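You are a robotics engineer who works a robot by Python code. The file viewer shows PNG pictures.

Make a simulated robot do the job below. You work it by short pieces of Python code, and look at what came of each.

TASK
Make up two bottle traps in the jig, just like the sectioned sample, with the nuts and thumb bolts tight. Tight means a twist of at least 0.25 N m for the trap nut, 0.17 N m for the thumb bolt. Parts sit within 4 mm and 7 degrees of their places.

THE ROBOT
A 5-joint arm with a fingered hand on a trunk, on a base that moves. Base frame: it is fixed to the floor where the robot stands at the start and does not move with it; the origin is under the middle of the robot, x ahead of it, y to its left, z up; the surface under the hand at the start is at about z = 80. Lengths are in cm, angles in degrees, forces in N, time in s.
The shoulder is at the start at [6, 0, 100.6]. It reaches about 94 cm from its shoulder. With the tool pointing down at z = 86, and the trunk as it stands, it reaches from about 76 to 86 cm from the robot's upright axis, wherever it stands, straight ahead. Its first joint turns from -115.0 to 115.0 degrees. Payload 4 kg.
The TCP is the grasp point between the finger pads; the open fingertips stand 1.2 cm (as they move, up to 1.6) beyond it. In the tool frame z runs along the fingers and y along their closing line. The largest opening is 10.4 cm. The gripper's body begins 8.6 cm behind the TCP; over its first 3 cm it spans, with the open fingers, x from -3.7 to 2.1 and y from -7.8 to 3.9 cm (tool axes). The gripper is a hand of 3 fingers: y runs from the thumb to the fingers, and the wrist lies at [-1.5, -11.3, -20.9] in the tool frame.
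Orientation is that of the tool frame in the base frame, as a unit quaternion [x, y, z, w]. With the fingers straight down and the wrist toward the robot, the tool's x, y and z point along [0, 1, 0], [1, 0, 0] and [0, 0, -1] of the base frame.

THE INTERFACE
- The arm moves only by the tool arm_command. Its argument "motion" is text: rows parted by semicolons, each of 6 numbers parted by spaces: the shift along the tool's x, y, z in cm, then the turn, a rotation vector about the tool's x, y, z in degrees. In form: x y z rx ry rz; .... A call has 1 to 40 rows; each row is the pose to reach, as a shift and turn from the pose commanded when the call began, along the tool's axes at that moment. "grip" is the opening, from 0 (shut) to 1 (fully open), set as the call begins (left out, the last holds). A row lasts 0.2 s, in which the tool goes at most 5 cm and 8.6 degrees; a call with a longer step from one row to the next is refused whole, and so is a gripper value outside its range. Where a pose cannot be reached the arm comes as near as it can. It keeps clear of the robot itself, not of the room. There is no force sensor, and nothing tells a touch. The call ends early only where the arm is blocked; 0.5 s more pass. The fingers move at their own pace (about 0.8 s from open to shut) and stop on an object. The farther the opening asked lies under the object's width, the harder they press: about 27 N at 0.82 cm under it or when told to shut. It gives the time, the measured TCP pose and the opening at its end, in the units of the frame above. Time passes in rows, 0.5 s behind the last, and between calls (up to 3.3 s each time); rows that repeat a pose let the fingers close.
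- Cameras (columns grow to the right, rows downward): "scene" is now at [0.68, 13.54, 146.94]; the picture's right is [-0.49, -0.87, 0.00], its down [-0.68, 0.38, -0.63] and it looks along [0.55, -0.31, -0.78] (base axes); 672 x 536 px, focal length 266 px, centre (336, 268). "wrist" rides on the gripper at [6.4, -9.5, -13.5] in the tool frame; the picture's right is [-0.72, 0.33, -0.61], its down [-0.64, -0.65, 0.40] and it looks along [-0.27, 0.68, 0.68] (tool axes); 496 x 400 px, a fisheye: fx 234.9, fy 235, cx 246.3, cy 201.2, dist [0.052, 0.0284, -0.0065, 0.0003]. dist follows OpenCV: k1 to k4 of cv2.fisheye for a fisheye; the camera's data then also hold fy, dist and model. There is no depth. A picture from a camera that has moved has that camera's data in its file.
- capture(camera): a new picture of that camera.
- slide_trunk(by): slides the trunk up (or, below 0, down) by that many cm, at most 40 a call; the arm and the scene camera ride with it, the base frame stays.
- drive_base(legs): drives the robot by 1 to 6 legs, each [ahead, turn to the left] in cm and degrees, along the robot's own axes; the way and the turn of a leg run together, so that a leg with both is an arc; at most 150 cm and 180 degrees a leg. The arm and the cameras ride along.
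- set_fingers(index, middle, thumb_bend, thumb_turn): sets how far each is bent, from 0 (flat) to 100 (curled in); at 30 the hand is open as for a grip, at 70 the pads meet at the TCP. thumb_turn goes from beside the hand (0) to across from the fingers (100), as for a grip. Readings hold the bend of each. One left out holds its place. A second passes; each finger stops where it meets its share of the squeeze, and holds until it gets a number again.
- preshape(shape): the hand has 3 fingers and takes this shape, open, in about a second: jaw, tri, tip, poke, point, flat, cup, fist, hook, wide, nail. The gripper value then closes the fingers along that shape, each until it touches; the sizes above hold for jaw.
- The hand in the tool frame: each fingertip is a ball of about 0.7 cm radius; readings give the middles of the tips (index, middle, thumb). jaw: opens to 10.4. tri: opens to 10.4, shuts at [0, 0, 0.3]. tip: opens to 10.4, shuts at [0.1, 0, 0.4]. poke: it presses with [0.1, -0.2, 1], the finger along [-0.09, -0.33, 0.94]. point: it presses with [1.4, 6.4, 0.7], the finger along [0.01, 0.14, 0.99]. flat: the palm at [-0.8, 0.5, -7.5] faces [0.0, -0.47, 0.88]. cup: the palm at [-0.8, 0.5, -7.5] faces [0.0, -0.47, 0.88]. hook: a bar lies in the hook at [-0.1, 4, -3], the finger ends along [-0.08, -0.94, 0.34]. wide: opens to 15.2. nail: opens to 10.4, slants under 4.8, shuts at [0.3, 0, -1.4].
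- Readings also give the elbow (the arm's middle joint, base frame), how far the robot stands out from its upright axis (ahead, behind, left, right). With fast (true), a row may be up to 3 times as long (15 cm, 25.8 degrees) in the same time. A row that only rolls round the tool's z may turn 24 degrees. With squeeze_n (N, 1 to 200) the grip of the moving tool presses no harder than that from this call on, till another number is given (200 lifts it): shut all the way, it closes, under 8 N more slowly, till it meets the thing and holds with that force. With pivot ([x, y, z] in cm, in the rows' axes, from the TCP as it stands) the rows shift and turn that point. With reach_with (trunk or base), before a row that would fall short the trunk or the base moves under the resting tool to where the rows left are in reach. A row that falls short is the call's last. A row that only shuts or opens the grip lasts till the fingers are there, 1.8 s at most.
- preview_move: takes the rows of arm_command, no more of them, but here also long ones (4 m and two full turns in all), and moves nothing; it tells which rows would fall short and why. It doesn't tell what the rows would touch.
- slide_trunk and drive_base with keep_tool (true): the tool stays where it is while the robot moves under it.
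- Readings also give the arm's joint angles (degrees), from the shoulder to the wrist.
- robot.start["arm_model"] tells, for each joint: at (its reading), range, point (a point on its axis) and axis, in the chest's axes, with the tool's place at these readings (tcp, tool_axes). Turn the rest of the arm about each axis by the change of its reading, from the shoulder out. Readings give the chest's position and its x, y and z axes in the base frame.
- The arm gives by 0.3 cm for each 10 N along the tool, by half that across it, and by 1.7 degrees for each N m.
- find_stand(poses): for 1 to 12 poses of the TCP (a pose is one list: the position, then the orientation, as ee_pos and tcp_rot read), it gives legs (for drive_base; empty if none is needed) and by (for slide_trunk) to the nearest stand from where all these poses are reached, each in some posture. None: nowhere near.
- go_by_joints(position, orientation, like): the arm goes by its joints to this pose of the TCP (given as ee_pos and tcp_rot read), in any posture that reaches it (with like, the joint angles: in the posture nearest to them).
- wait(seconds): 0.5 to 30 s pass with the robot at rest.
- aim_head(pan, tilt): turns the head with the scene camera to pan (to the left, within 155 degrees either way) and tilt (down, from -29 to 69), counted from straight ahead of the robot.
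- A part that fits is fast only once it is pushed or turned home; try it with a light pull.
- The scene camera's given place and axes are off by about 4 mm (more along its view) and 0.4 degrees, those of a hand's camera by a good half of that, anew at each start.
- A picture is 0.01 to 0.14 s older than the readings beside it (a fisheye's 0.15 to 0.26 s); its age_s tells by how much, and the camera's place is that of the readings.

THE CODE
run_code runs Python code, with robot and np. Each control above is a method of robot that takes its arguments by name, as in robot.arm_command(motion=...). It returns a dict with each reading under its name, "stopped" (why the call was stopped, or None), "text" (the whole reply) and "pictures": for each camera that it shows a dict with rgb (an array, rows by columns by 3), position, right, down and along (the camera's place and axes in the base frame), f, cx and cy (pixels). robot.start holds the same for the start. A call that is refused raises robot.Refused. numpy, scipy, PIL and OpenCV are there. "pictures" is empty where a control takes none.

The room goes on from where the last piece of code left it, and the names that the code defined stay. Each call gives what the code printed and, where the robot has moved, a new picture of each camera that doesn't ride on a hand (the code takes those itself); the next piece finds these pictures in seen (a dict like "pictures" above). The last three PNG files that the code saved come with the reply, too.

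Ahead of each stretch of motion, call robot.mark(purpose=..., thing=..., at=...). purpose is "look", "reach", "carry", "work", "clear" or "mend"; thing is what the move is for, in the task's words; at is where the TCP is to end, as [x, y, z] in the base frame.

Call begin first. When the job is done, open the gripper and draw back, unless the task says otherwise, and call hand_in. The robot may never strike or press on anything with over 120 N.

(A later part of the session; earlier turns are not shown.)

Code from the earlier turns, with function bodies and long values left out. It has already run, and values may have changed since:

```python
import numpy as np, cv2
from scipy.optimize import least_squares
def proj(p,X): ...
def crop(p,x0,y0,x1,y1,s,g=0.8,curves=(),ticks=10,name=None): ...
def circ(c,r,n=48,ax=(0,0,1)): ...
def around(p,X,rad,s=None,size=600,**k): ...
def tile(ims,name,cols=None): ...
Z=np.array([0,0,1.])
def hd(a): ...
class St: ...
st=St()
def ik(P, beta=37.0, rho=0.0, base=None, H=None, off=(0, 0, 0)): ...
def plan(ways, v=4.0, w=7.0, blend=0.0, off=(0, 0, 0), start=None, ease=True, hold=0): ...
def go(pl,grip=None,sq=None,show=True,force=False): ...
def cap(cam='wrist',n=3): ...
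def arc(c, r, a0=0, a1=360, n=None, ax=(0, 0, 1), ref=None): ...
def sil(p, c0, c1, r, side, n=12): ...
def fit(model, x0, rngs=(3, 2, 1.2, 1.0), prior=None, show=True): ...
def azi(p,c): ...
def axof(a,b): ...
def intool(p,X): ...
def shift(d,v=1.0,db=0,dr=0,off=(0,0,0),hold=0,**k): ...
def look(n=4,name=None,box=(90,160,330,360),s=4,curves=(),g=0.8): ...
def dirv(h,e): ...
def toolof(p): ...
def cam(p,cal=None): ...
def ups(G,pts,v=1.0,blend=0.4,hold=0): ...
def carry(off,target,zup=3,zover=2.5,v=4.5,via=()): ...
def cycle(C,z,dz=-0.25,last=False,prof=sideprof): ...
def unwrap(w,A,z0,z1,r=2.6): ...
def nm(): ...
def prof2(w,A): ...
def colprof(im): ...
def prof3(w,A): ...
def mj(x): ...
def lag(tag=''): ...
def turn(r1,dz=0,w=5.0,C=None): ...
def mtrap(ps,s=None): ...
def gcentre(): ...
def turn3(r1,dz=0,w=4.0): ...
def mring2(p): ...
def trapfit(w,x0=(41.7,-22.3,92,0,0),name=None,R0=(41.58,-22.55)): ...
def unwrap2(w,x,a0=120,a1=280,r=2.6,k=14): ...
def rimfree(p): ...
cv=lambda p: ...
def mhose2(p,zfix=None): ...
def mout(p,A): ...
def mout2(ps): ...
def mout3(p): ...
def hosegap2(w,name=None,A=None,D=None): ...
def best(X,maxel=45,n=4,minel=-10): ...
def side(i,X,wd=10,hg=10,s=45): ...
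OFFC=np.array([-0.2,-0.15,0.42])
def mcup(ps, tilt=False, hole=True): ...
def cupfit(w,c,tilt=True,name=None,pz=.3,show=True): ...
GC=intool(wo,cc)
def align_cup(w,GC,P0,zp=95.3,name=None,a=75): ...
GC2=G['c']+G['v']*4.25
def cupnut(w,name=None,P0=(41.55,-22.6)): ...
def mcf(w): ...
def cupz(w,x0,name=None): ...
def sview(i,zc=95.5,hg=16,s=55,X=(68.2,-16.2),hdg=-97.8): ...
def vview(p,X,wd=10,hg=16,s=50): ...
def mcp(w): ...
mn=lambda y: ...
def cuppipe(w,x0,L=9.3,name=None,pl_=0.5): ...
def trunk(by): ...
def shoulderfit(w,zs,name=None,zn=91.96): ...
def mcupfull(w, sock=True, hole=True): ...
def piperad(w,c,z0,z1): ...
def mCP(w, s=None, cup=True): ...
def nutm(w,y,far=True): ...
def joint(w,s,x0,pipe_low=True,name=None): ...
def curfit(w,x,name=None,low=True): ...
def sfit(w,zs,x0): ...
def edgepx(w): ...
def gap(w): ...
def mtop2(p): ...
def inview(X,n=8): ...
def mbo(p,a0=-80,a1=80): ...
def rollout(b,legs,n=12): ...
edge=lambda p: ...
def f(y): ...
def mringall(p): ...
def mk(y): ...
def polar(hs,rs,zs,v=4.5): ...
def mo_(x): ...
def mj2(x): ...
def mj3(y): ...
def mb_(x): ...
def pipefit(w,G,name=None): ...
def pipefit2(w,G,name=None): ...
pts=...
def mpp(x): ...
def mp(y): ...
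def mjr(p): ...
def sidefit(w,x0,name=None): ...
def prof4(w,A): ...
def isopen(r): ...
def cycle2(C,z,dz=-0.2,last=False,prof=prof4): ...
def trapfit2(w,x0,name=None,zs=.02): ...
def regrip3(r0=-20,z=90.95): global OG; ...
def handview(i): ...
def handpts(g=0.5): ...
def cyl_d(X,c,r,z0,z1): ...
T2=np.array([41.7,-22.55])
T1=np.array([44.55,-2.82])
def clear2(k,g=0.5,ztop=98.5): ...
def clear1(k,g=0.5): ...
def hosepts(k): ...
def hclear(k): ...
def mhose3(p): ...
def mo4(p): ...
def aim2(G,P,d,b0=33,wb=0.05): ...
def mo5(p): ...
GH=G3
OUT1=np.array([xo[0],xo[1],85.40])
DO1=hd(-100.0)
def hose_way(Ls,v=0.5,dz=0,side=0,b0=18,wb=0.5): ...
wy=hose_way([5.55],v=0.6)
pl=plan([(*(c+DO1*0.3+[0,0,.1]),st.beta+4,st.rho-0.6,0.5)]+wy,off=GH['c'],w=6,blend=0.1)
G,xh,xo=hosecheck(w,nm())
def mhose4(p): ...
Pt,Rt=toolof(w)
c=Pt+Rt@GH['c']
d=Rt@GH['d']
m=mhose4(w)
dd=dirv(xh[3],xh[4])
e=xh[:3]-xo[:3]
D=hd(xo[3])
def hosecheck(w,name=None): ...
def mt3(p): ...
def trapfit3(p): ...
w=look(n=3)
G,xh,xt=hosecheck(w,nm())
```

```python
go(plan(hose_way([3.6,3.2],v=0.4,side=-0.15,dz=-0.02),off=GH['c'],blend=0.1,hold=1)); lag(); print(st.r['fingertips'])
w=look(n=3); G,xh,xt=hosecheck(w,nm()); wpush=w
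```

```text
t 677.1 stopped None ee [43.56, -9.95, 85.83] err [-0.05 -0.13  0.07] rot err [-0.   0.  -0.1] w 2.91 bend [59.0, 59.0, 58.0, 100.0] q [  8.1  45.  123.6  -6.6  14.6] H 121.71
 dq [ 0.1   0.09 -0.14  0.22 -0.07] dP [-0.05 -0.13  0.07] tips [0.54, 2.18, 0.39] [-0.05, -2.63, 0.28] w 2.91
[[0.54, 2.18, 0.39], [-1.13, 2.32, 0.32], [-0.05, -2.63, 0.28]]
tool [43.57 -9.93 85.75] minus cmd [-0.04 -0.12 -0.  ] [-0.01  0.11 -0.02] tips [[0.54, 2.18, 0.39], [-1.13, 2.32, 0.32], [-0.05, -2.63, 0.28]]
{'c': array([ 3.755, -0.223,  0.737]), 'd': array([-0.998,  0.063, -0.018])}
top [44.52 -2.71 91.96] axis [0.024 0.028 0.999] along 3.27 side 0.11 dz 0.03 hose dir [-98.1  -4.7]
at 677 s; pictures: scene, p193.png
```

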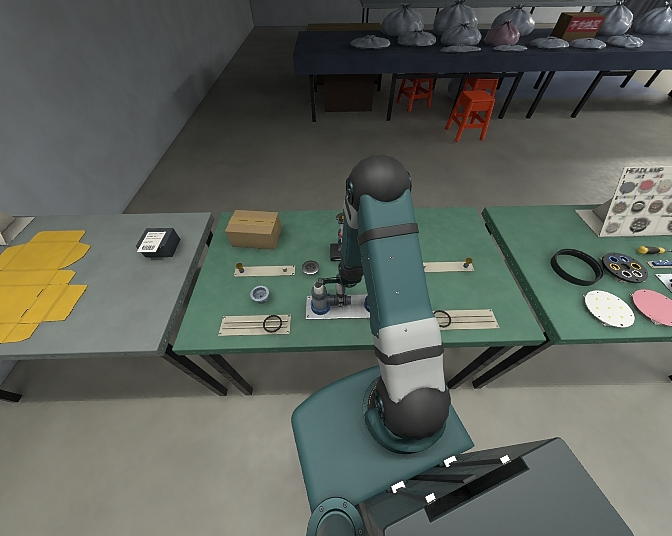

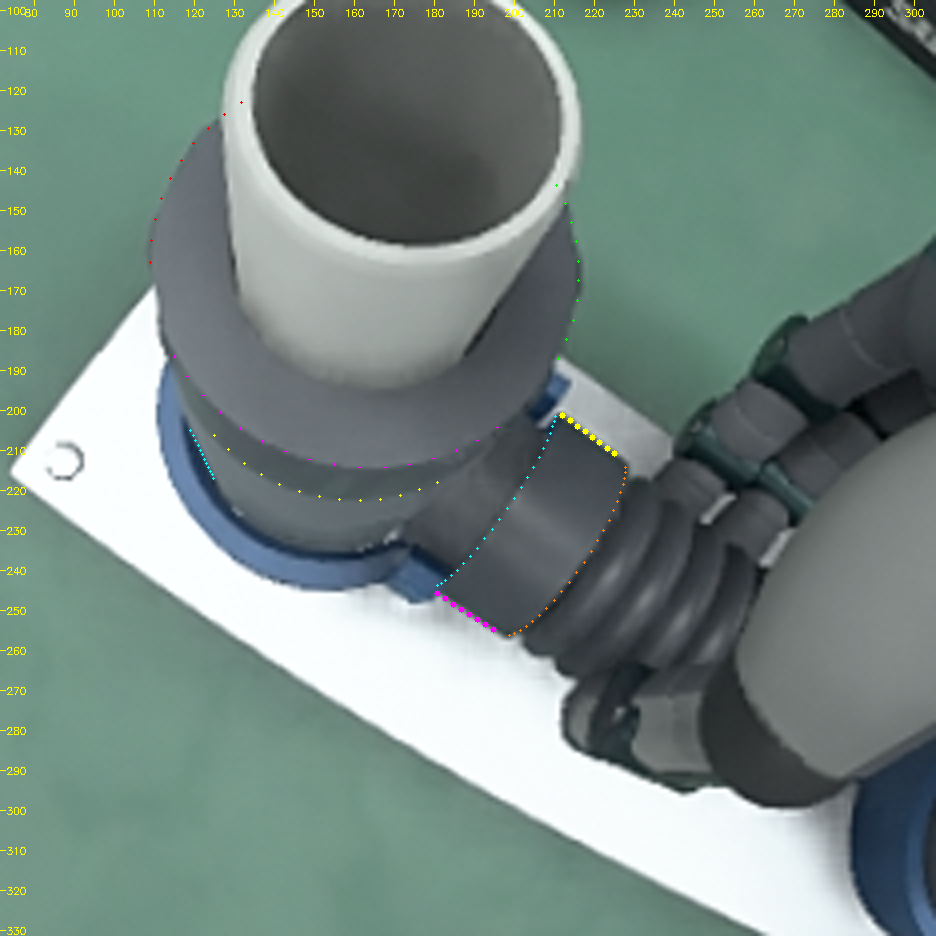

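```python
go(plan(hose_way([4.0],v=0.4,side=-0.15,dz=-0.02),off=GH['c'],blend=0.1)); lag(); print(st.r['fingertips'])
w=look(n=3); G,xh,xt=hosecheck(w)
tile([crop(p,100,110,270,290,4.5) for p in (wpush,w)],nm())
```

```text
t 678.1 stopped None ee [43.54, -10.19, 85.82] err [0.07 0.41 0.04] rot err [-0.   0.4  0.2] w 2.91 bend [58.0, 58.0, 56.0, 100.0] q [  8.6  44.9 123.8  -6.8  13.9] H 121.79
 dq [-0.4   0.01 -0.37  0.62  0.2 ] dP [0.07 0.41 0.04] tips [0.61, 2.17, 0.42] [0.06, -2.57, 0.3] w 2.91
[[0.61, 2.17, 0.42], [-1.13, 2.32, 0.32], [0.06, -2.57, 0.3]]
tool [ 43.53 -10.24  85.82] minus cmd [0.06 0.36 0.04] [0.03 0.34 0.25] tips [[0.61, 2.17, 0.42], [-1.13, 2.32, 0.32], [0.06, -2.57, 0.3]]
{'c': array([ 3.786, -0.115,  0.744]), 'd': array([-0.999,  0.006, -0.05 ])}
top [44.64 -2.96 92.03] axis [0.038 0.021 0.999] along 3.36 side 0.15 dz -0.04 hose dir [-100.3   -1.6]
at 678 s; pictures: scene, p194.png
```

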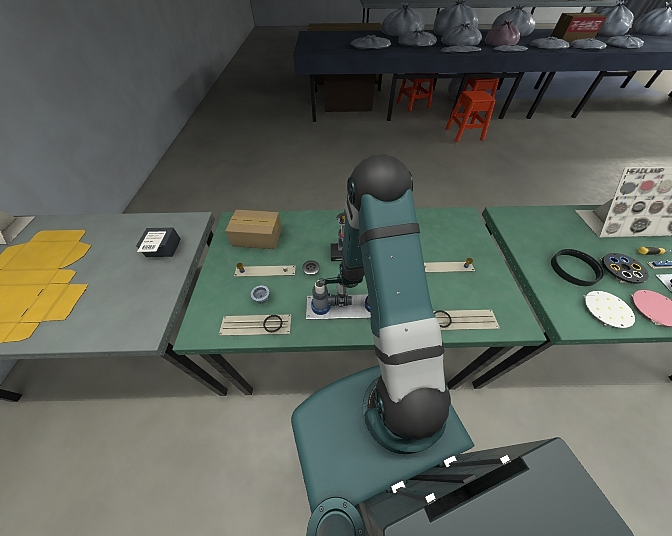

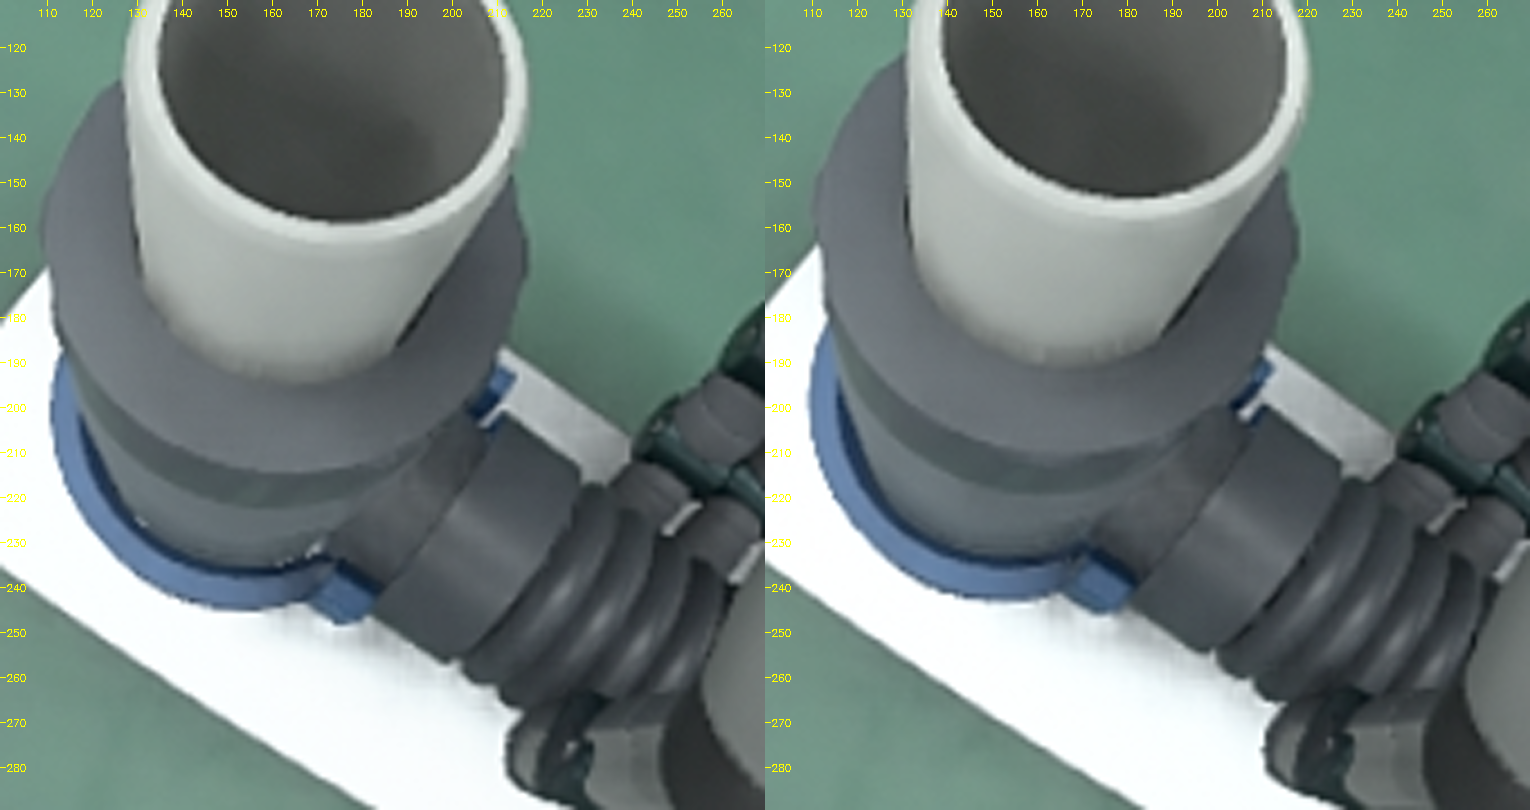

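```python
def cleartop(k,T,g=0.7,ztop=98.9,rt=3.55):
    X=handpts(g)@k['R'].T+k['P']
    return min(cyl_d(X,T,rt,98.1,ztop).min(),cyl_d(X,T,2.87,96,98.5).min(),cyl_d(X,T,2.8,80,96).min())
for n,p in pts.items():
    if n in ('nutA','hose','t1','t2'): continue
    for H in (112,121.7):
        k=ik(np.array(p),37,0,H=H); print(n,H,k['ok'],k['q'].round(),round(cleartop(k,T1),1),round(cleartop(k,T2),1))
print(GC,GC2,OFFC)
```

```text
cup 112 True [-22.  45. 103.  -5.   0.] 8.7 27.1
cup 121.7 True [-22.  58.  98. -13.   0.] 8.7 27.1
k1 112 True [-25.  39. 127. -23.   0.] 8.0 24.1
k1 121.7 True [-25.  56. 120. -33.   0.] 8.0 24.1
k2 112 True [ 59.  36. 136. -29.   0.] 28.1 10.7
k2 121.7 True [ 59.  55. 128. -40.   0.] 28.1 10.7
s1 112 True [-0. 51. 96. -4.  0.] 1.8 13.3
s1 121.7 True [ -0.  64.  90. -11.   0.] 1.8 13.3
s2 112 True [36. 62. 72.  9.  0.] 28.2 13.9
s2 121.7 True [36. 74. 65.  4.  0.] 28.2 13.9
b1 112 True [-21.  69.  53.  21.   0.] 18.8 37.4
b1 121.7 True [-21.  82.  44.  17.   0.] 18.8 37.4
b2 112 True [57. 63. 66. 14.  0.] 45.9 27.3
b2 121.7 True [57. 75. 59.  9.  0.] 45.9 27.3
[-0.199 -0.105  0.358] [-0.294 -0.137  0.283] [-0.2  -0.15  0.42]
at 678 s; pictures: none, as the robot has not moved
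```

```python
robot.mark(purpose='clear',thing='hose',at=[43.6,-10.2,98])
go(plan(hose_way([3.55],v=0.4,side=-0.12,dz=-0.02),off=GH['c']),show=False); lag()
go(shift((0,0,0)),grip=0.55,show=False); print(st.r['fingertips'])
w=look(n=3); wrel=w
c=st.P+st.R@OFFC
robot.mark(purpose='reach',thing='cup',at=[52.3,19.2,84.6])
pl1=plan([(c[0],c[1],89.5,st.beta,st.rho,2),(c[0]+2.5,c[1],97,22,10,3.5),(52,3,98,32,3,4.5),(52.2,16,92,37,0,4.5),(52.2,19.1,87.2,37,0,2.5)],off=OFFC,blend=2.5)
print(len(pl1),[(round(clear2(k,.78),1),round(clear1(k,.78),1)) for k in pl1])
```

```text
dq [-0.14 -0.01 -0.14  0.51  0.06] dP [-0.19  0.04  0.06] tips [0.61, 2.17, 0.42] [0.0, -2.6, 0.34] w 2.89
[[0.56, 3.61, 0.43], [-1.05, 3.66, 0.44], [0.02, -3.67, 0.31]]
tool [ 43.52 -10.11  85.77] minus cmd [-0.06  0.06  0.01] [ 0.01  0.18 -0.02] tips [[0.56, 3.61, 0.43], [-1.05, 3.66, 0.44], [0.02, -3.67, 0.31]]
15 [(np.float64(3.4), np.float64(4.0)), (np.float64(3.5), np.float64(4.0)), (np.float64(3.8), np.float64(4.3)), (np.float64(5.7), np.float64(4.4)), (np.float64(8.3), np.float64(4.9)), (np.float64(11.4), np.float64(2.8)), (np.float64(14.6), np.float64(2.2)), (np.float64(17.8), np.float64(2.6)), (np.float64(20.7), np.float64(4.8)), (np.float64(23.4), np.float64(7.4)), (np.float64(26.2), np.float64(10.3)), (np.float64(27.9), np.float64(12.0)), (np.float64(28.4), np.float64(12.7)), (np.float64(28.6), np.float64(13.0)), (np.float64(28.7), np.float64(13.1))]
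at 680 s; pictures: scene
```

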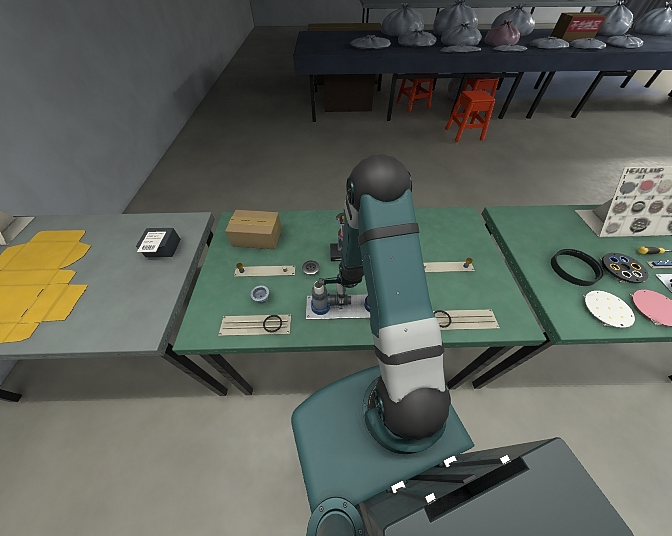

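```python
go(pl1,grip=0.78)
w=look(n=3)
cc,vc=cupfit(w,[52.1,19.1,84.25],tilt=False,name=nm(),pz=.01)
s=cam(cap('scene',n=4)); around(s,[43,-12,88],17,size=900,name=nm())
```

```text
t 683.7 stopped None ee [52.27, 19.4, 87.75] err [0.05 0.05 0.13] rot err [-0.2  0.1  0. ] w 7.89 bend [39.0, 39.0, 41.0, 99.0] q [-21.7  54.   99.5 -10.2  -0.2] H 121.8
tool [52.28 19.31 87.73] minus cmd [ 0.06 -0.04  0.11] [-0.21  0.11  0.05] tips [[0.62, 4.71, 0.36], [-1.15, 4.79, 0.43], [0.03, -4.82, 0.35]]
fit [52.162 19.294 84.384  3.39   2.489  0.209  2.135 -0.    -0.   ] sd [0.014 0.005 0.021 0.001 0.007 0.01  0.018 0.005 0.005] n 85 med 0.11 per curve [(22, 33), (18, 25), (24, 33), (12, 12)]
cup [52.16 19.29 84.38] in tool [ 0.054 -0.094  3.349] tilt [-0. -0.]
at 684 s; pictures: scene, p195.png, p196.png
```

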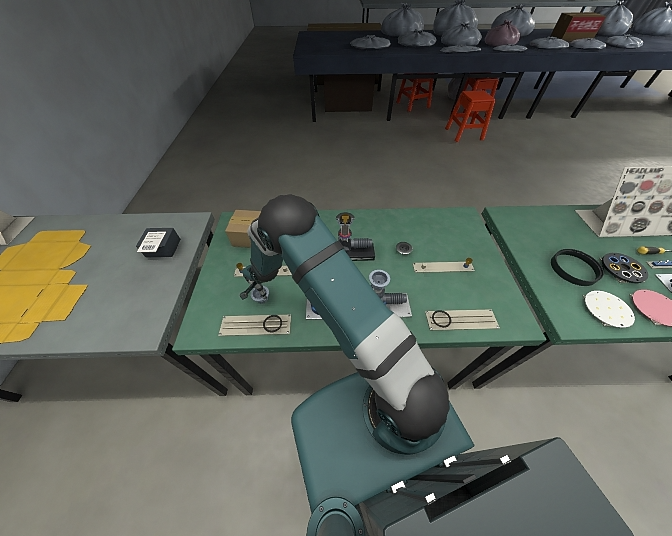

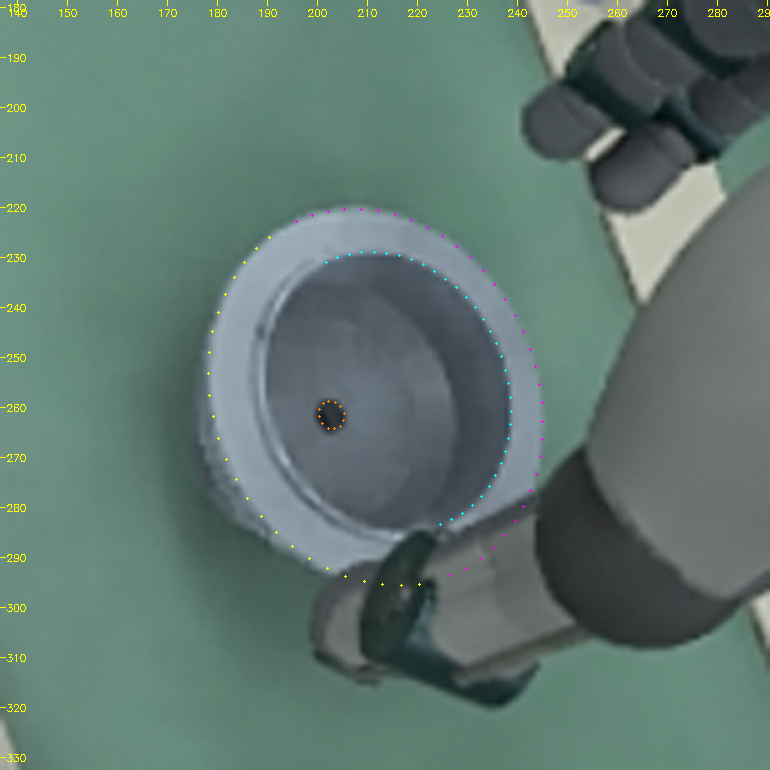

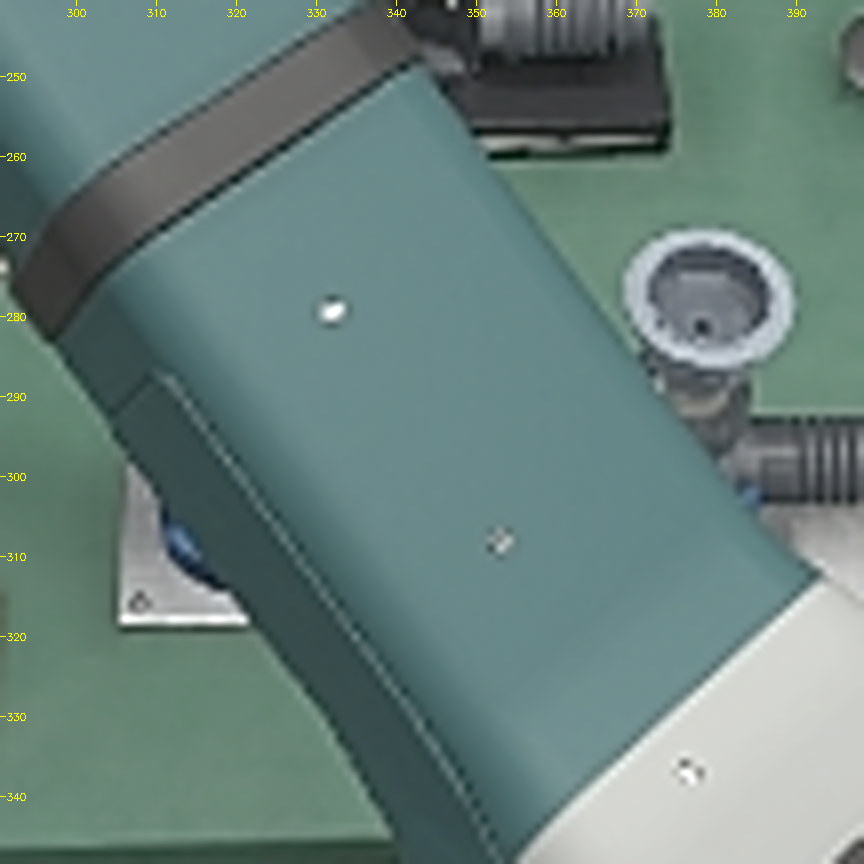

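```python
go(plan([(52.18,19.32,84.08,37,0,1.3)],off=OFFC))
go(shift((0,0,0)),grip=0.0,sq=15); print(st.r['fingertips'])
w=look(n=3)
cc,vc=cupfit(w,[52.2,19.3,84.3],tilt=True,name=nm(),pz=.05); GC1=intool(w,cc); print(gcentre())
```

```text
t 685.2 stopped None ee [52.27, 19.58, 84.41] err [ 0.07  0.01 -0.09] rot err [-0.1  0.1 -0.1] w 7.89 bend [39.0, 39.0, 41.0, 99.0] q [-22.   58.8  96.8 -12.5   0.1] H 121.8
t 686.5 stopped None ee [52.28, 19.59, 84.43] err [ 0.08  0.02 -0.07] rot err [-0.1  0.1 -0.1] w 6.2 bend [45.0, 44.0, 48.0, 99.0] q [-22.   58.8  96.8 -12.5   0.1] H 121.8
[[0.65, 3.89, 0.42], [-1.12, 4.05, 0.46], [-0.03, -3.59, 0.27]]
tool [52.3  19.68 84.46] minus cmd [ 0.1   0.11 -0.04] [-0.05  0.12 -0.06] tips [[0.65, 3.89, 0.42], [-1.12, 4.05, 0.46], [-0.03, -3.59, 0.27]]
fit [52.179 19.311 84.325  3.39   2.62   0.212  2.149  7.168 -5.037] sd [0.054 0.016 0.063 0.001 0.018 0.028 0.05  0.698 0.513] n 50 med 0.2 per curve [(14, 33), (12, 25), (11, 33), (4, 12)]
cup [52.18 19.31 84.32] in tool [-0.252 -0.3    0.135] tilt [ 7.2 -5. ]
(array([-0.573,  0.23 ,  0.383]), np.float64(3.858682270328763))
at 686 s; pictures: scene, p197.png
```

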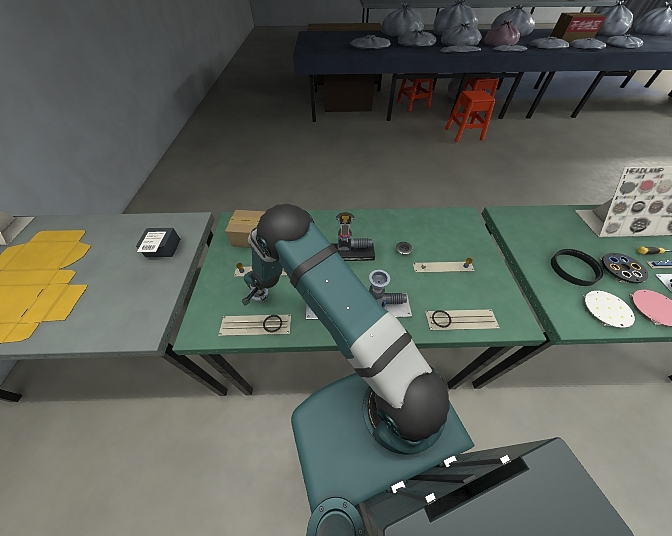

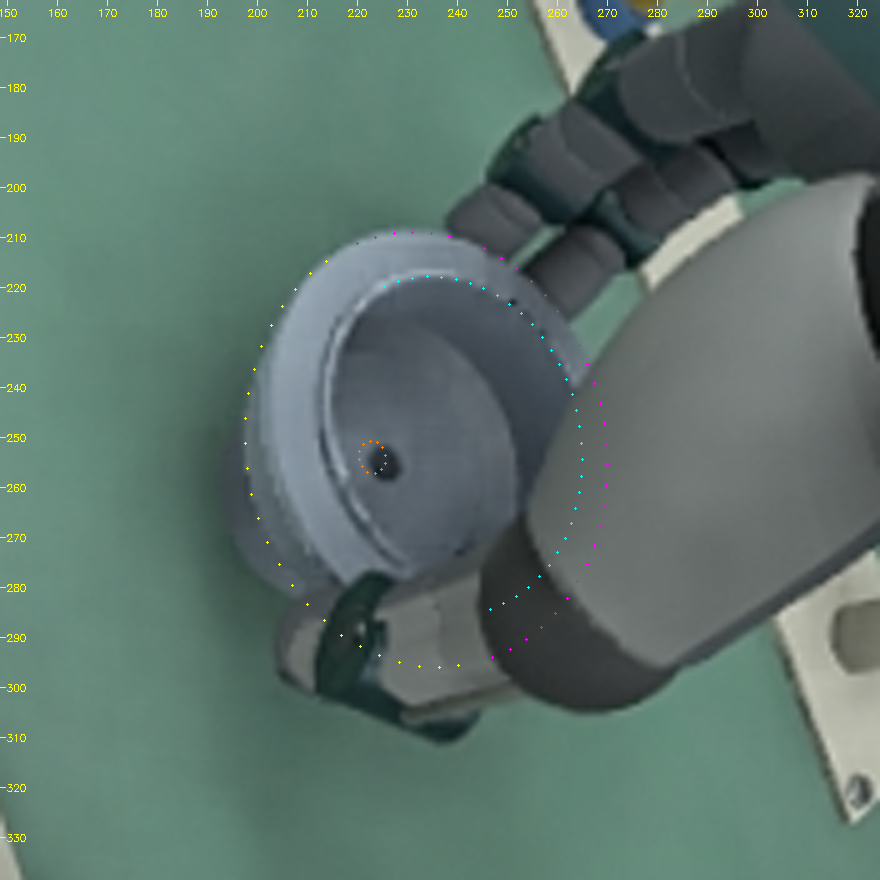

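```python
Pt,Rt=toolof(w)
xc=cupz(w,Pt+Rt@np.array([-0.4,0.12,0.15]),nm())
```

```text
cup [52.47 19.38 84.52] tilt [-0.2  1.7] in tool [-0.35  -0.018 -0.057] r [4.03 4.14 3.59]
at 686 s; pictures: p198.png
```

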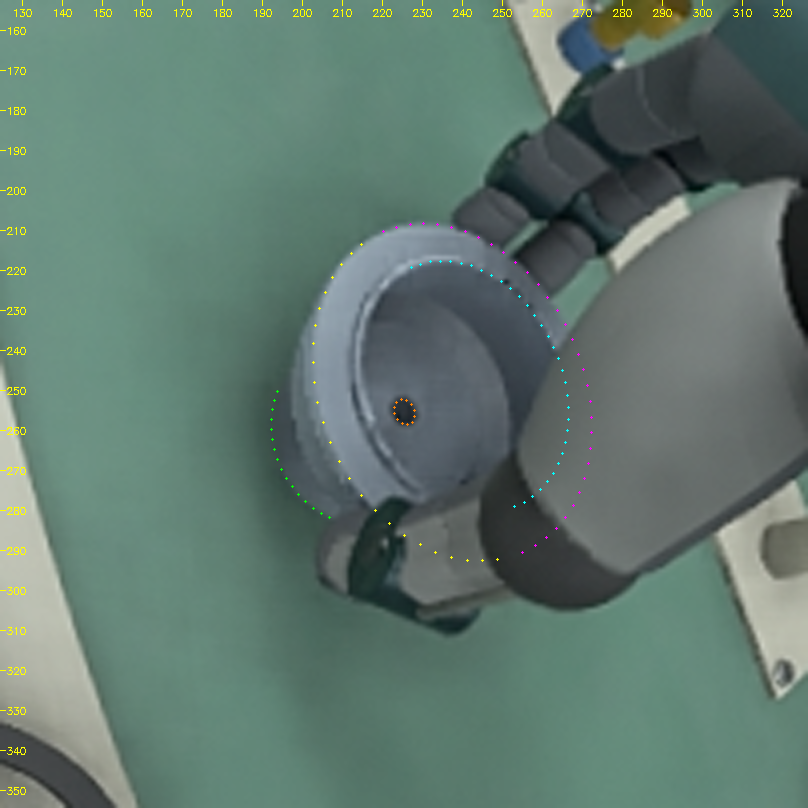

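```python
GC1=np.array([-0.44,0.12,0.14])
robot.mark(purpose='carry',thing='cup',at=[44.6,-2.6,98.7])
pl=carry(GC1,[44.55,-2.85,102.6],zup=3,zover=0.8,via=[(49.5,11,98)])
print(len(pl),np.array([k['P'] for k in pl]).round(1)); go(pl)
w=look(n=3)
bot,v,xp,xn=align_cup(w,GC1,[44.55,-2.85],zp=95.35,name=nm())
```

```text
12 [[ 52.2  19.6  85. ]
 [ 52.2  19.6  86.4]
 [ 51.7  18.3  89.2]
 [ 50.8  15.8  92.4]
 [ 49.9  13.3  95.6]
 [ 48.9  10.5  98.6]
 [ 47.8   7.3 101. ]
 [ 46.6   4.  103.3]
 [ 45.5   0.9 104.2]
 [ 44.6  -1.6 103.7]
 [ 44.3  -2.4 103. ]
 [ 44.3  -2.4 102.7]]
t 689.4 stopped None ee [44.3, -2.5, 102.81] err [-0.03 -0.05  0.07] rot err [-0.   0.2 -0.2] w 5.11 bend [50.0, 48.0, 51.0, 100.0] q [ -2.8  15.6 136.8  -9.3   0.2] H 121.8
tool [ 44.33  -2.47 102.81] minus cmd [-0.   -0.02  0.07] [-0.01  0.16 -0.13] tips [[0.57, 3.34, 0.44], [-1.09, 3.58, 0.39], [0.0, -3.07, 0.18]]
fit [ 44.907  -3.05  102.677   3.391   2.504   0.202   2.851  -0.525   5.495] sd [0.026 0.02  0.027 0.008 0.016 0.017 0.034 0.543 0.352] n 36 med 0.17 per curve [(7, 33), (2, 25), (3, 33), (7, 12), (8, 16)]
fit [44.644 -2.897] sd [0.022 0.021] n 48 med 0.36 per curve [(24, 24), (10, 12), (12, 12)]
fit [44.498 -2.832] sd [0.017 0.016] n 57 med 0.28 per curve [(35, 40), (20, 20)]
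cup top [ 44.91  -3.05 102.68] bottom [44.5  -3.09 98.45] in tool [-0.691  0.432  0.128] tilt [-0.5  5.5] pipe [44.64 -2.9 ] nut [44.5  -2.83] pipe-bottom [0.14 0.19]
at 689 s; pictures: scene, p199.png
```

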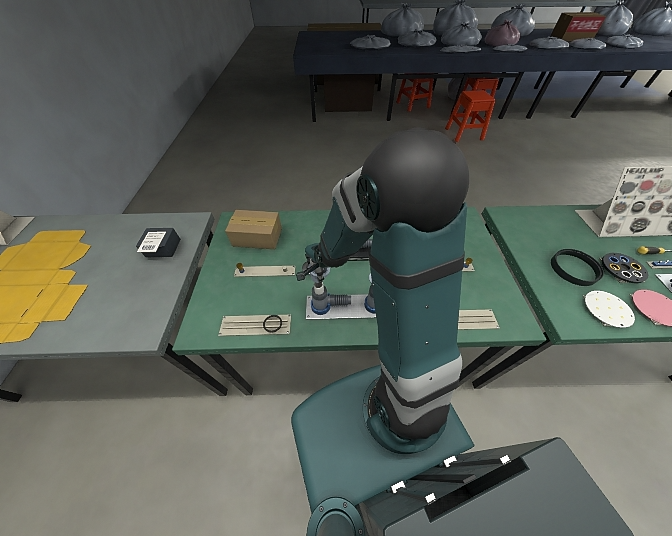

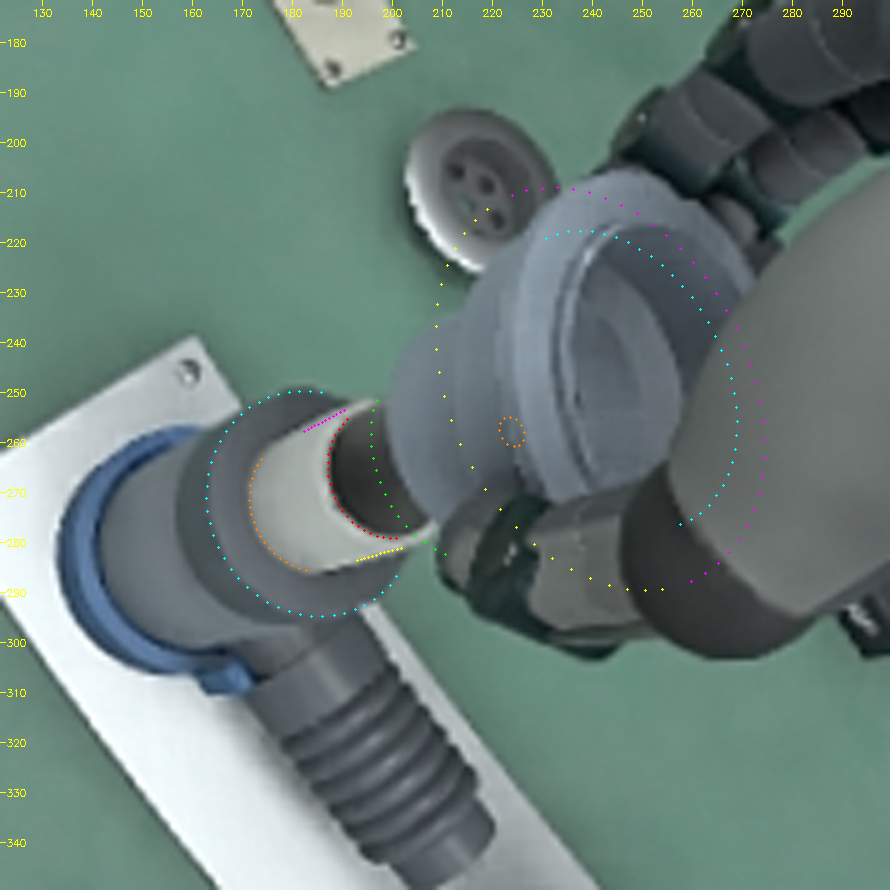

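```python
Pt,Rt=toolof(w)
def mcupT(p):
    def m(x):
        c=np.array(x[:3]); v=axof(x[3],x[4])[:,2]; az=azi(p,c)
        return [(p,arc(c,3.39,az+20,az+110,ax=v),'rgb',0),(p,arc(c,3.39,az+125,az+235,ax=v),'L',-1),(p,arc(c+v*.2,2.5,az-10,az+230,ax=v),'L',1),
                (p,arc(c-v*4.25,2.04,az+110,az+250,ax=v),'rgb',0),(p,sil(p,c-v*4.1,c-v*3.2,2.04,1,6),'rgb',0),(p,arc(c-v*2.14,2.87,az+95,az+140,ax=v),'rgb',0)]
    return m
m=mcupT(w); res=[]
import itertools
# start from a hand-picked match of a few points
obs=np.array([[224,245],[246,205.5],[235,245],[199.5,258],[232.5,265]])
def pts_(x):
    c=np.array(x[:3]); v=axof(x[3],x[4])[:,2]
    return [proj(w,circ(c,3.39,n=180,ax=v)),proj(w,circ(c+v*.2,2.5,n=180,ax=v)),proj(w,circ(c-v*4.25,2.04,n=180,ax=v))]
O=[np.array([[224.3,245],[226,228],[233,212],[246,205.5],[258,210],[267,220],[272,229],[228,264]]),np.array([[235,245],[237,230],[243,219],[250,216.5],[259,221],[266,231],[238,260]]),np.array([[199.5,258],[201.5,247],[207,239],[202,268],[207,275]])]
def f(x):
    return np.concatenate([np.min(np.linalg.norm(o[:,None]-q[None],axis=2),axis=1) for o,q in zip(O,pts_(x))])
best_=min((least_squares(f,[*(Pt+Rt@np.array([-0.5,0.2,-0.9])),a,b],diff_step=1e-4,x_scale=[1,1,1,10,10]) for a in (0,10) for b in (5,15)),key=lambda s:s.cost); print(best_.x,best_.cost)
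xc=fit(m,best_.x,prior=[1,1,1,10,10],rngs=(3,2,1.2,1)); v=axof(xc[3],xc[4])[:,2]
print('in tool',intool(w,xc[:3]),Rt.T@v,'tilt',np.degrees(np.arccos(v[2])))
for t in np.array(st.r['fingertips']):
    e=Pt+Rt@t-xc[:3]; print('tip: below flange %.2f radial %.2f'%(-e@v,np.linalg.norm(e-(e@v)*v)))
around(w,xc[:3]-Z*2,6,size=900,name=nm(),curves=[k[1][0] for k in m(xc)])
```

```text
[ 44.83   -3.488 103.631   9.688   6.514] 7.8974100861685725
fit [ 44.651  -3.412 103.904  11.108   5.791] sd [0.045 0.01  0.056 0.281 0.225] n 73 med 0.2 per curve [(12, 15), (9, 18), (25, 40), (15, 23), (0, 6), (7, 7)]
in tool [-0.987  0.098 -1.098] [-0.209  0.052 -0.976] tilt 12.527418829214792
tip: below flange 1.66 radial 3.54
tip: below flange 1.25 radial 3.58
tip: below flange 1.62 radial 3.17
at 689 s; pictures: p200.png
```

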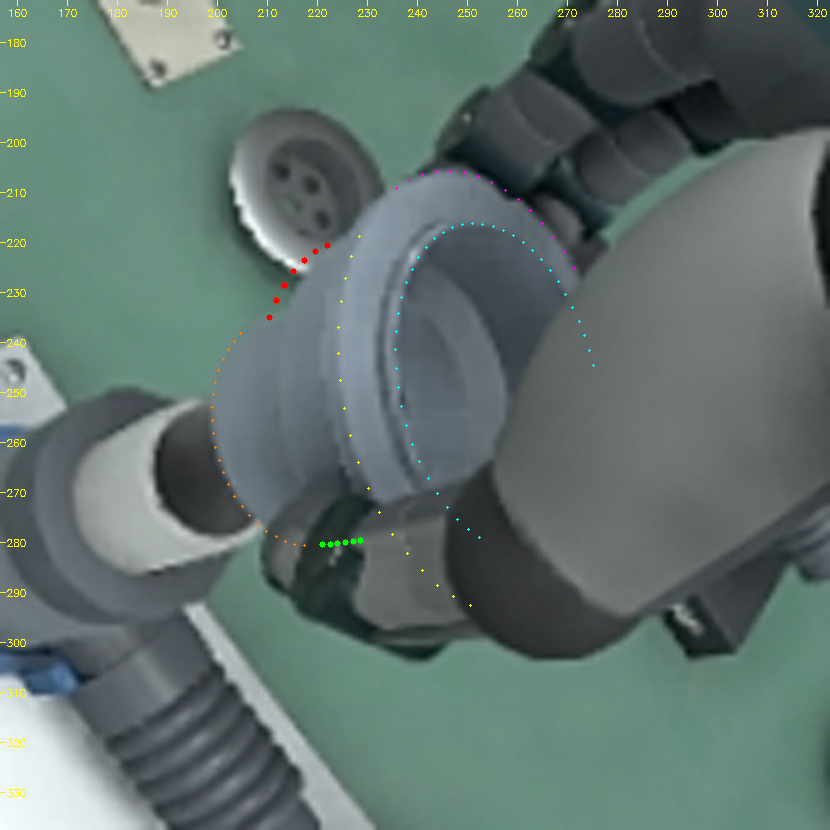

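```python
GCd=dict(c=intool(w,xc[:3]),v=Rt.T@v)
pl=ups(GCd,[(44.6,-2.87,102.3,1.0)]); print(pl[-1]['q'],len(pl))
go(pl); print(st.beta,st.rho,st.r['fingertips'])
def mcupT(p):
    def m(x):
        c=np.array(x[:3]); v=axof(x[3],x[4])[:,2]; az=azi(p,c)
        return [(p,arc(c,3.39,az+20,az+110,ax=v),'rgb',0),(p,arc(c,3.39,az+125,az+235,ax=v),'L',-1),(p,arc(c+v*.2,2.5,az-10,az+230,ax=v),'L',1),
                (p,arc(c-v*4.25,2.04,az+110,az+250,ax=v),'rgb',0)]
    return m
def cupal(w,G,name=None,pipe=True):
    Pt,Rt=toolof(w); c=Pt+Rt@G['c']; v=Rt@G['v']; m=mcupT(w)
    xc=fit(m,[*c,-np.degrees(v[1]),np.degrees(v[0])],prior=[1,1,.05,5,5],rngs=(3,2,1.2,1)); v=axof(xc[3],xc[4])[:,2]; cv_=[k[1][0] for k in m(xc)]
    print('cup',xc[:3].round(2),'v',v.round(3),'in tool',intool(w,xc[:3]),Rt.T@v,'bottom',(xc[:3]-v*4.25).round(2))
    def mp(y):
        az=azi(w,y); zp=95.35; return [(w,arc([y[0],y[1],zp],1.371,az+110,az+250,n=24),'L',1),(w,sil(w,[y[0],y[1],zp-.4],[y[0],y[1],zp-2.5],1.555,1),'rgb',0),(w,sil(w,[y[0],y[1],zp-.4],[y[0],y[1],zp-2.5],1.555,-1),'rgb',0)]
    xp=None
    if pipe:
        xp=fit(mp,[44.6,-2.87],prior=[1,1],rngs=(5,3,2,1.2,1)); cv_+=[k[1][0] for k in mp(xp)]; print('pipe-bottom',(xp-(xc[:3]-v*4.25)[:2]).round(2))
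    mn=lambda y:[(w,arc([y[0],y[1],91.96],2.603,azi(w,y)+70,azi(w,y)+110),'rgb',0),(w,arc([y[0],y[1],91.96],2.603,azi(w,y)+130,azi(w,y)+230),'L',-1),(w,arc([y[0],y[1],91.96],1.6,azi(w,y)+120,azi(w,y)+240),'L',-1),(w,arc([y[0],y[1],89.63],2.603,azi(w,y)+120,azi(w,y)+240),'L',1)]
    xn=fit(mn,[44.55,-2.85],prior=[1,1],rngs=(4,3,2,1.2,1)); cv_+=[k[1][0] for k in mn(xn)]
    if name: around(w,[44.6,-2.9,0.5*(xc[2]+92)],8,size=900,name=name,curves=cv_,g=0.8)
    return xc,v,xp,xn
w=look(n=3); xc,v,xp,xn=cupal(w,GCd,nm())
```

```text
[ -4.675  18.675 139.67  -19.901 -18.395] 5
t 690.9 stopped None ee [44.13, -2.17, 100.92] err [-0.08  0.08 -0.1 ] rot err [ 0.2  0.2 -0.1] w 5.08 bend [50.0, 48.0, 51.0, 100.0] q [ -4.7  18.8 139.5 -19.8 -18.2] H 121.8
41.556119627626174 -18.394549957210018 [[0.64, 3.2, 0.37], [-1.09, 3.58, 0.39], [0.05, -3.13, 0.34]]
tool [ 44.2   -2.13 101.01] minus cmd [-0.01  0.11 -0.01] [ 0.08  0.14 -0.08] tips [[0.64, 3.2, 0.37], [-1.09, 3.58, 0.39], [0.05, -3.13, 0.34]]
fit [ 44.572  -2.756 102.282   0.611   0.444] sd [0.022 0.004 0.02  0.128 0.097] n 63 med 0.11 per curve [(11, 15), (10, 18), (22, 40), (15, 23)]
cup [ 44.57  -2.76 102.28] v [ 0.008 -0.011  1.   ] in tool [-0.974  0.084 -1.095] [-0.22   0.052 -0.974] bottom [44.54 -2.71 98.03]
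fit [44.657 -2.799] sd [0.011 0.009] n 36 med 0.17 per curve [(21, 24), (1, 12), (12, 12)]
pipe-bottom [ 0.12 -0.09]
fit [44.503 -2.712] sd [0.014 0.019] n 63 med 0.29 per curve [(6, 6), (15, 16), (20, 20), (20, 20)]
at 691 s; pictures: scene, p201.png
```

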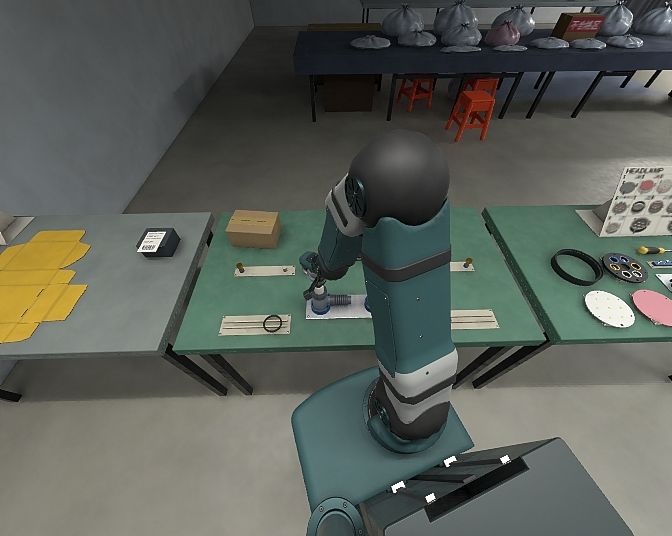

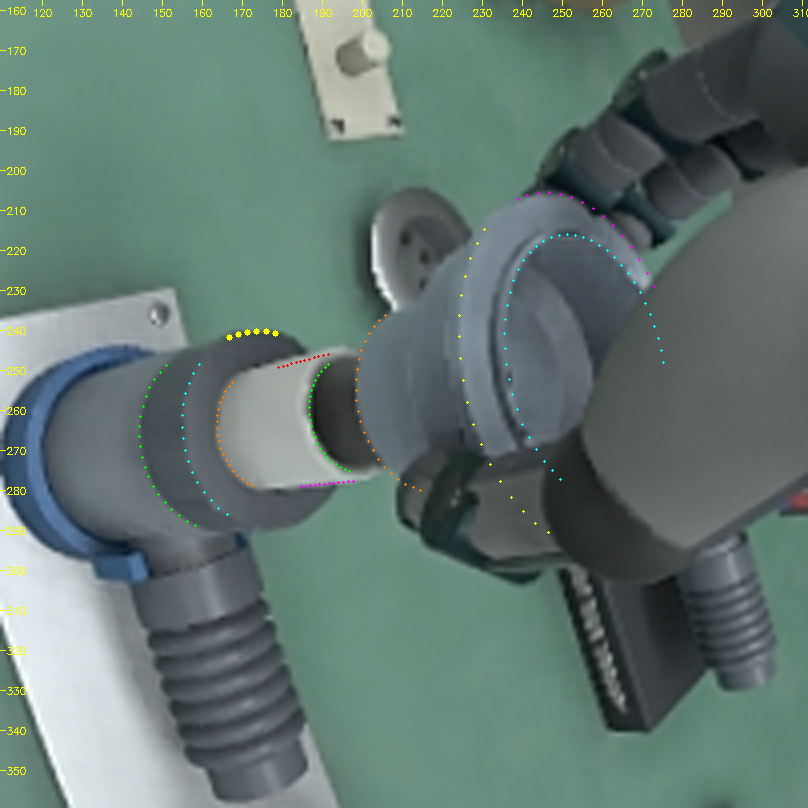

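```python
GCd=dict(c=intool(w,xc[:3]),v=toolof(w)[1].T@v)
c=st.P+st.R@GCd['c']; print(c); tx,ty=c[0]+0.04,c[1]-0.06
go(ups(GCd,[(tx,ty,100.0,1.3),(tx,ty,98.9,0.5)])); lag(); print(st.r['fingertips'])
w=look(n=3); xc,v,xp,xn=cupal(w,GCd,nm(),pipe=False)
```

```text
[ 44.582  -2.866 102.294]
t 692.6 stopped None ee [44.17, -2.21, 97.71] err [-0.08  0.11  0.1 ] rot err [ 0.1  0.  -0.2] w 4.52 bend [54.0, 50.0, 53.0, 100.0] q [ -4.7  25.1 139.2 -25.9 -19. ] H 121.8
 dq [-0.06 -0.12 -0.06  0.3   0.28] dP [-0.08  0.11  0.1 ] tips [0.58, 2.99, 0.35] [0.09, -2.76, 0.2] w 4.52
[[0.58, 2.99, 0.35], [-1.06, 3.4, 0.39], [0.09, -2.76, 0.2]]
tool [44.2  -2.21 97.67] minus cmd [-0.06  0.11  0.05] [ 0.17  0.13 -0.12] tips [[0.58, 2.99, 0.35], [-1.06, 3.4, 0.39], [0.09, -2.76, 0.2]]
fit [44.498 -2.971 98.932  0.797 -2.773] sd [0.051 0.022 0.046 0.582 0.319] n 33 med 0.2 per curve [(8, 15), (5, 18), (5, 40), (10, 23)]
cup [44.5  -2.97 98.93] v [-0.048 -0.014  0.999] in tool [-1.064 -0.051 -1.064] [-0.204  0.003 -0.979] bottom [44.7  -2.91 94.69]
fit [44.427 -3.021] sd [0.011 0.012] n 58 med 0.23 per curve [(6, 6), (11, 16), (19, 20), (20, 20)]
at 693 s; pictures: scene, p202.png
```

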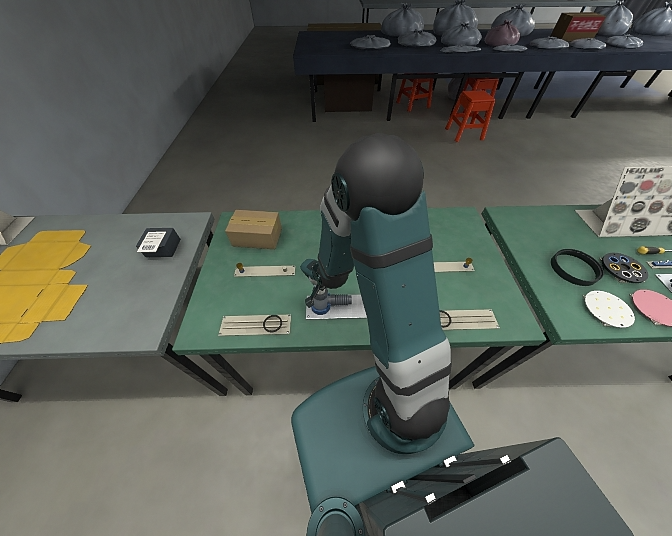

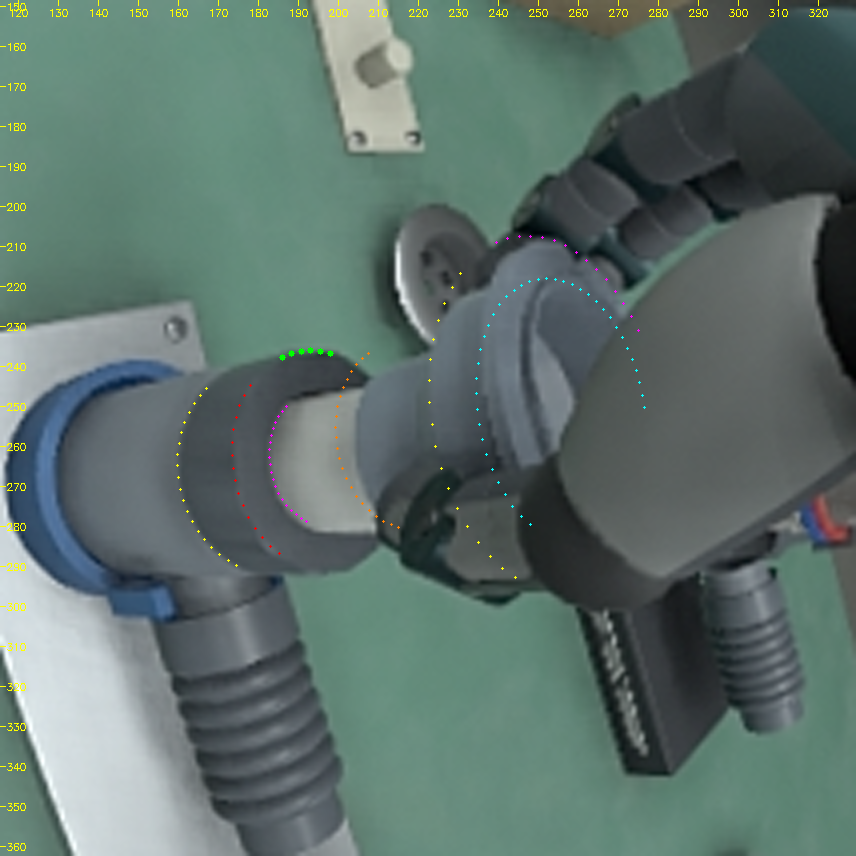

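```python
crop(w,185,195,285,295,10,name=nm(),g=0.7)
s=cam(cap('scene',n=4)); around(s,[44.6,-3,95],9,size=800,name=nm())
```

```text
at 693 s; pictures: p203.png, p204.png
```

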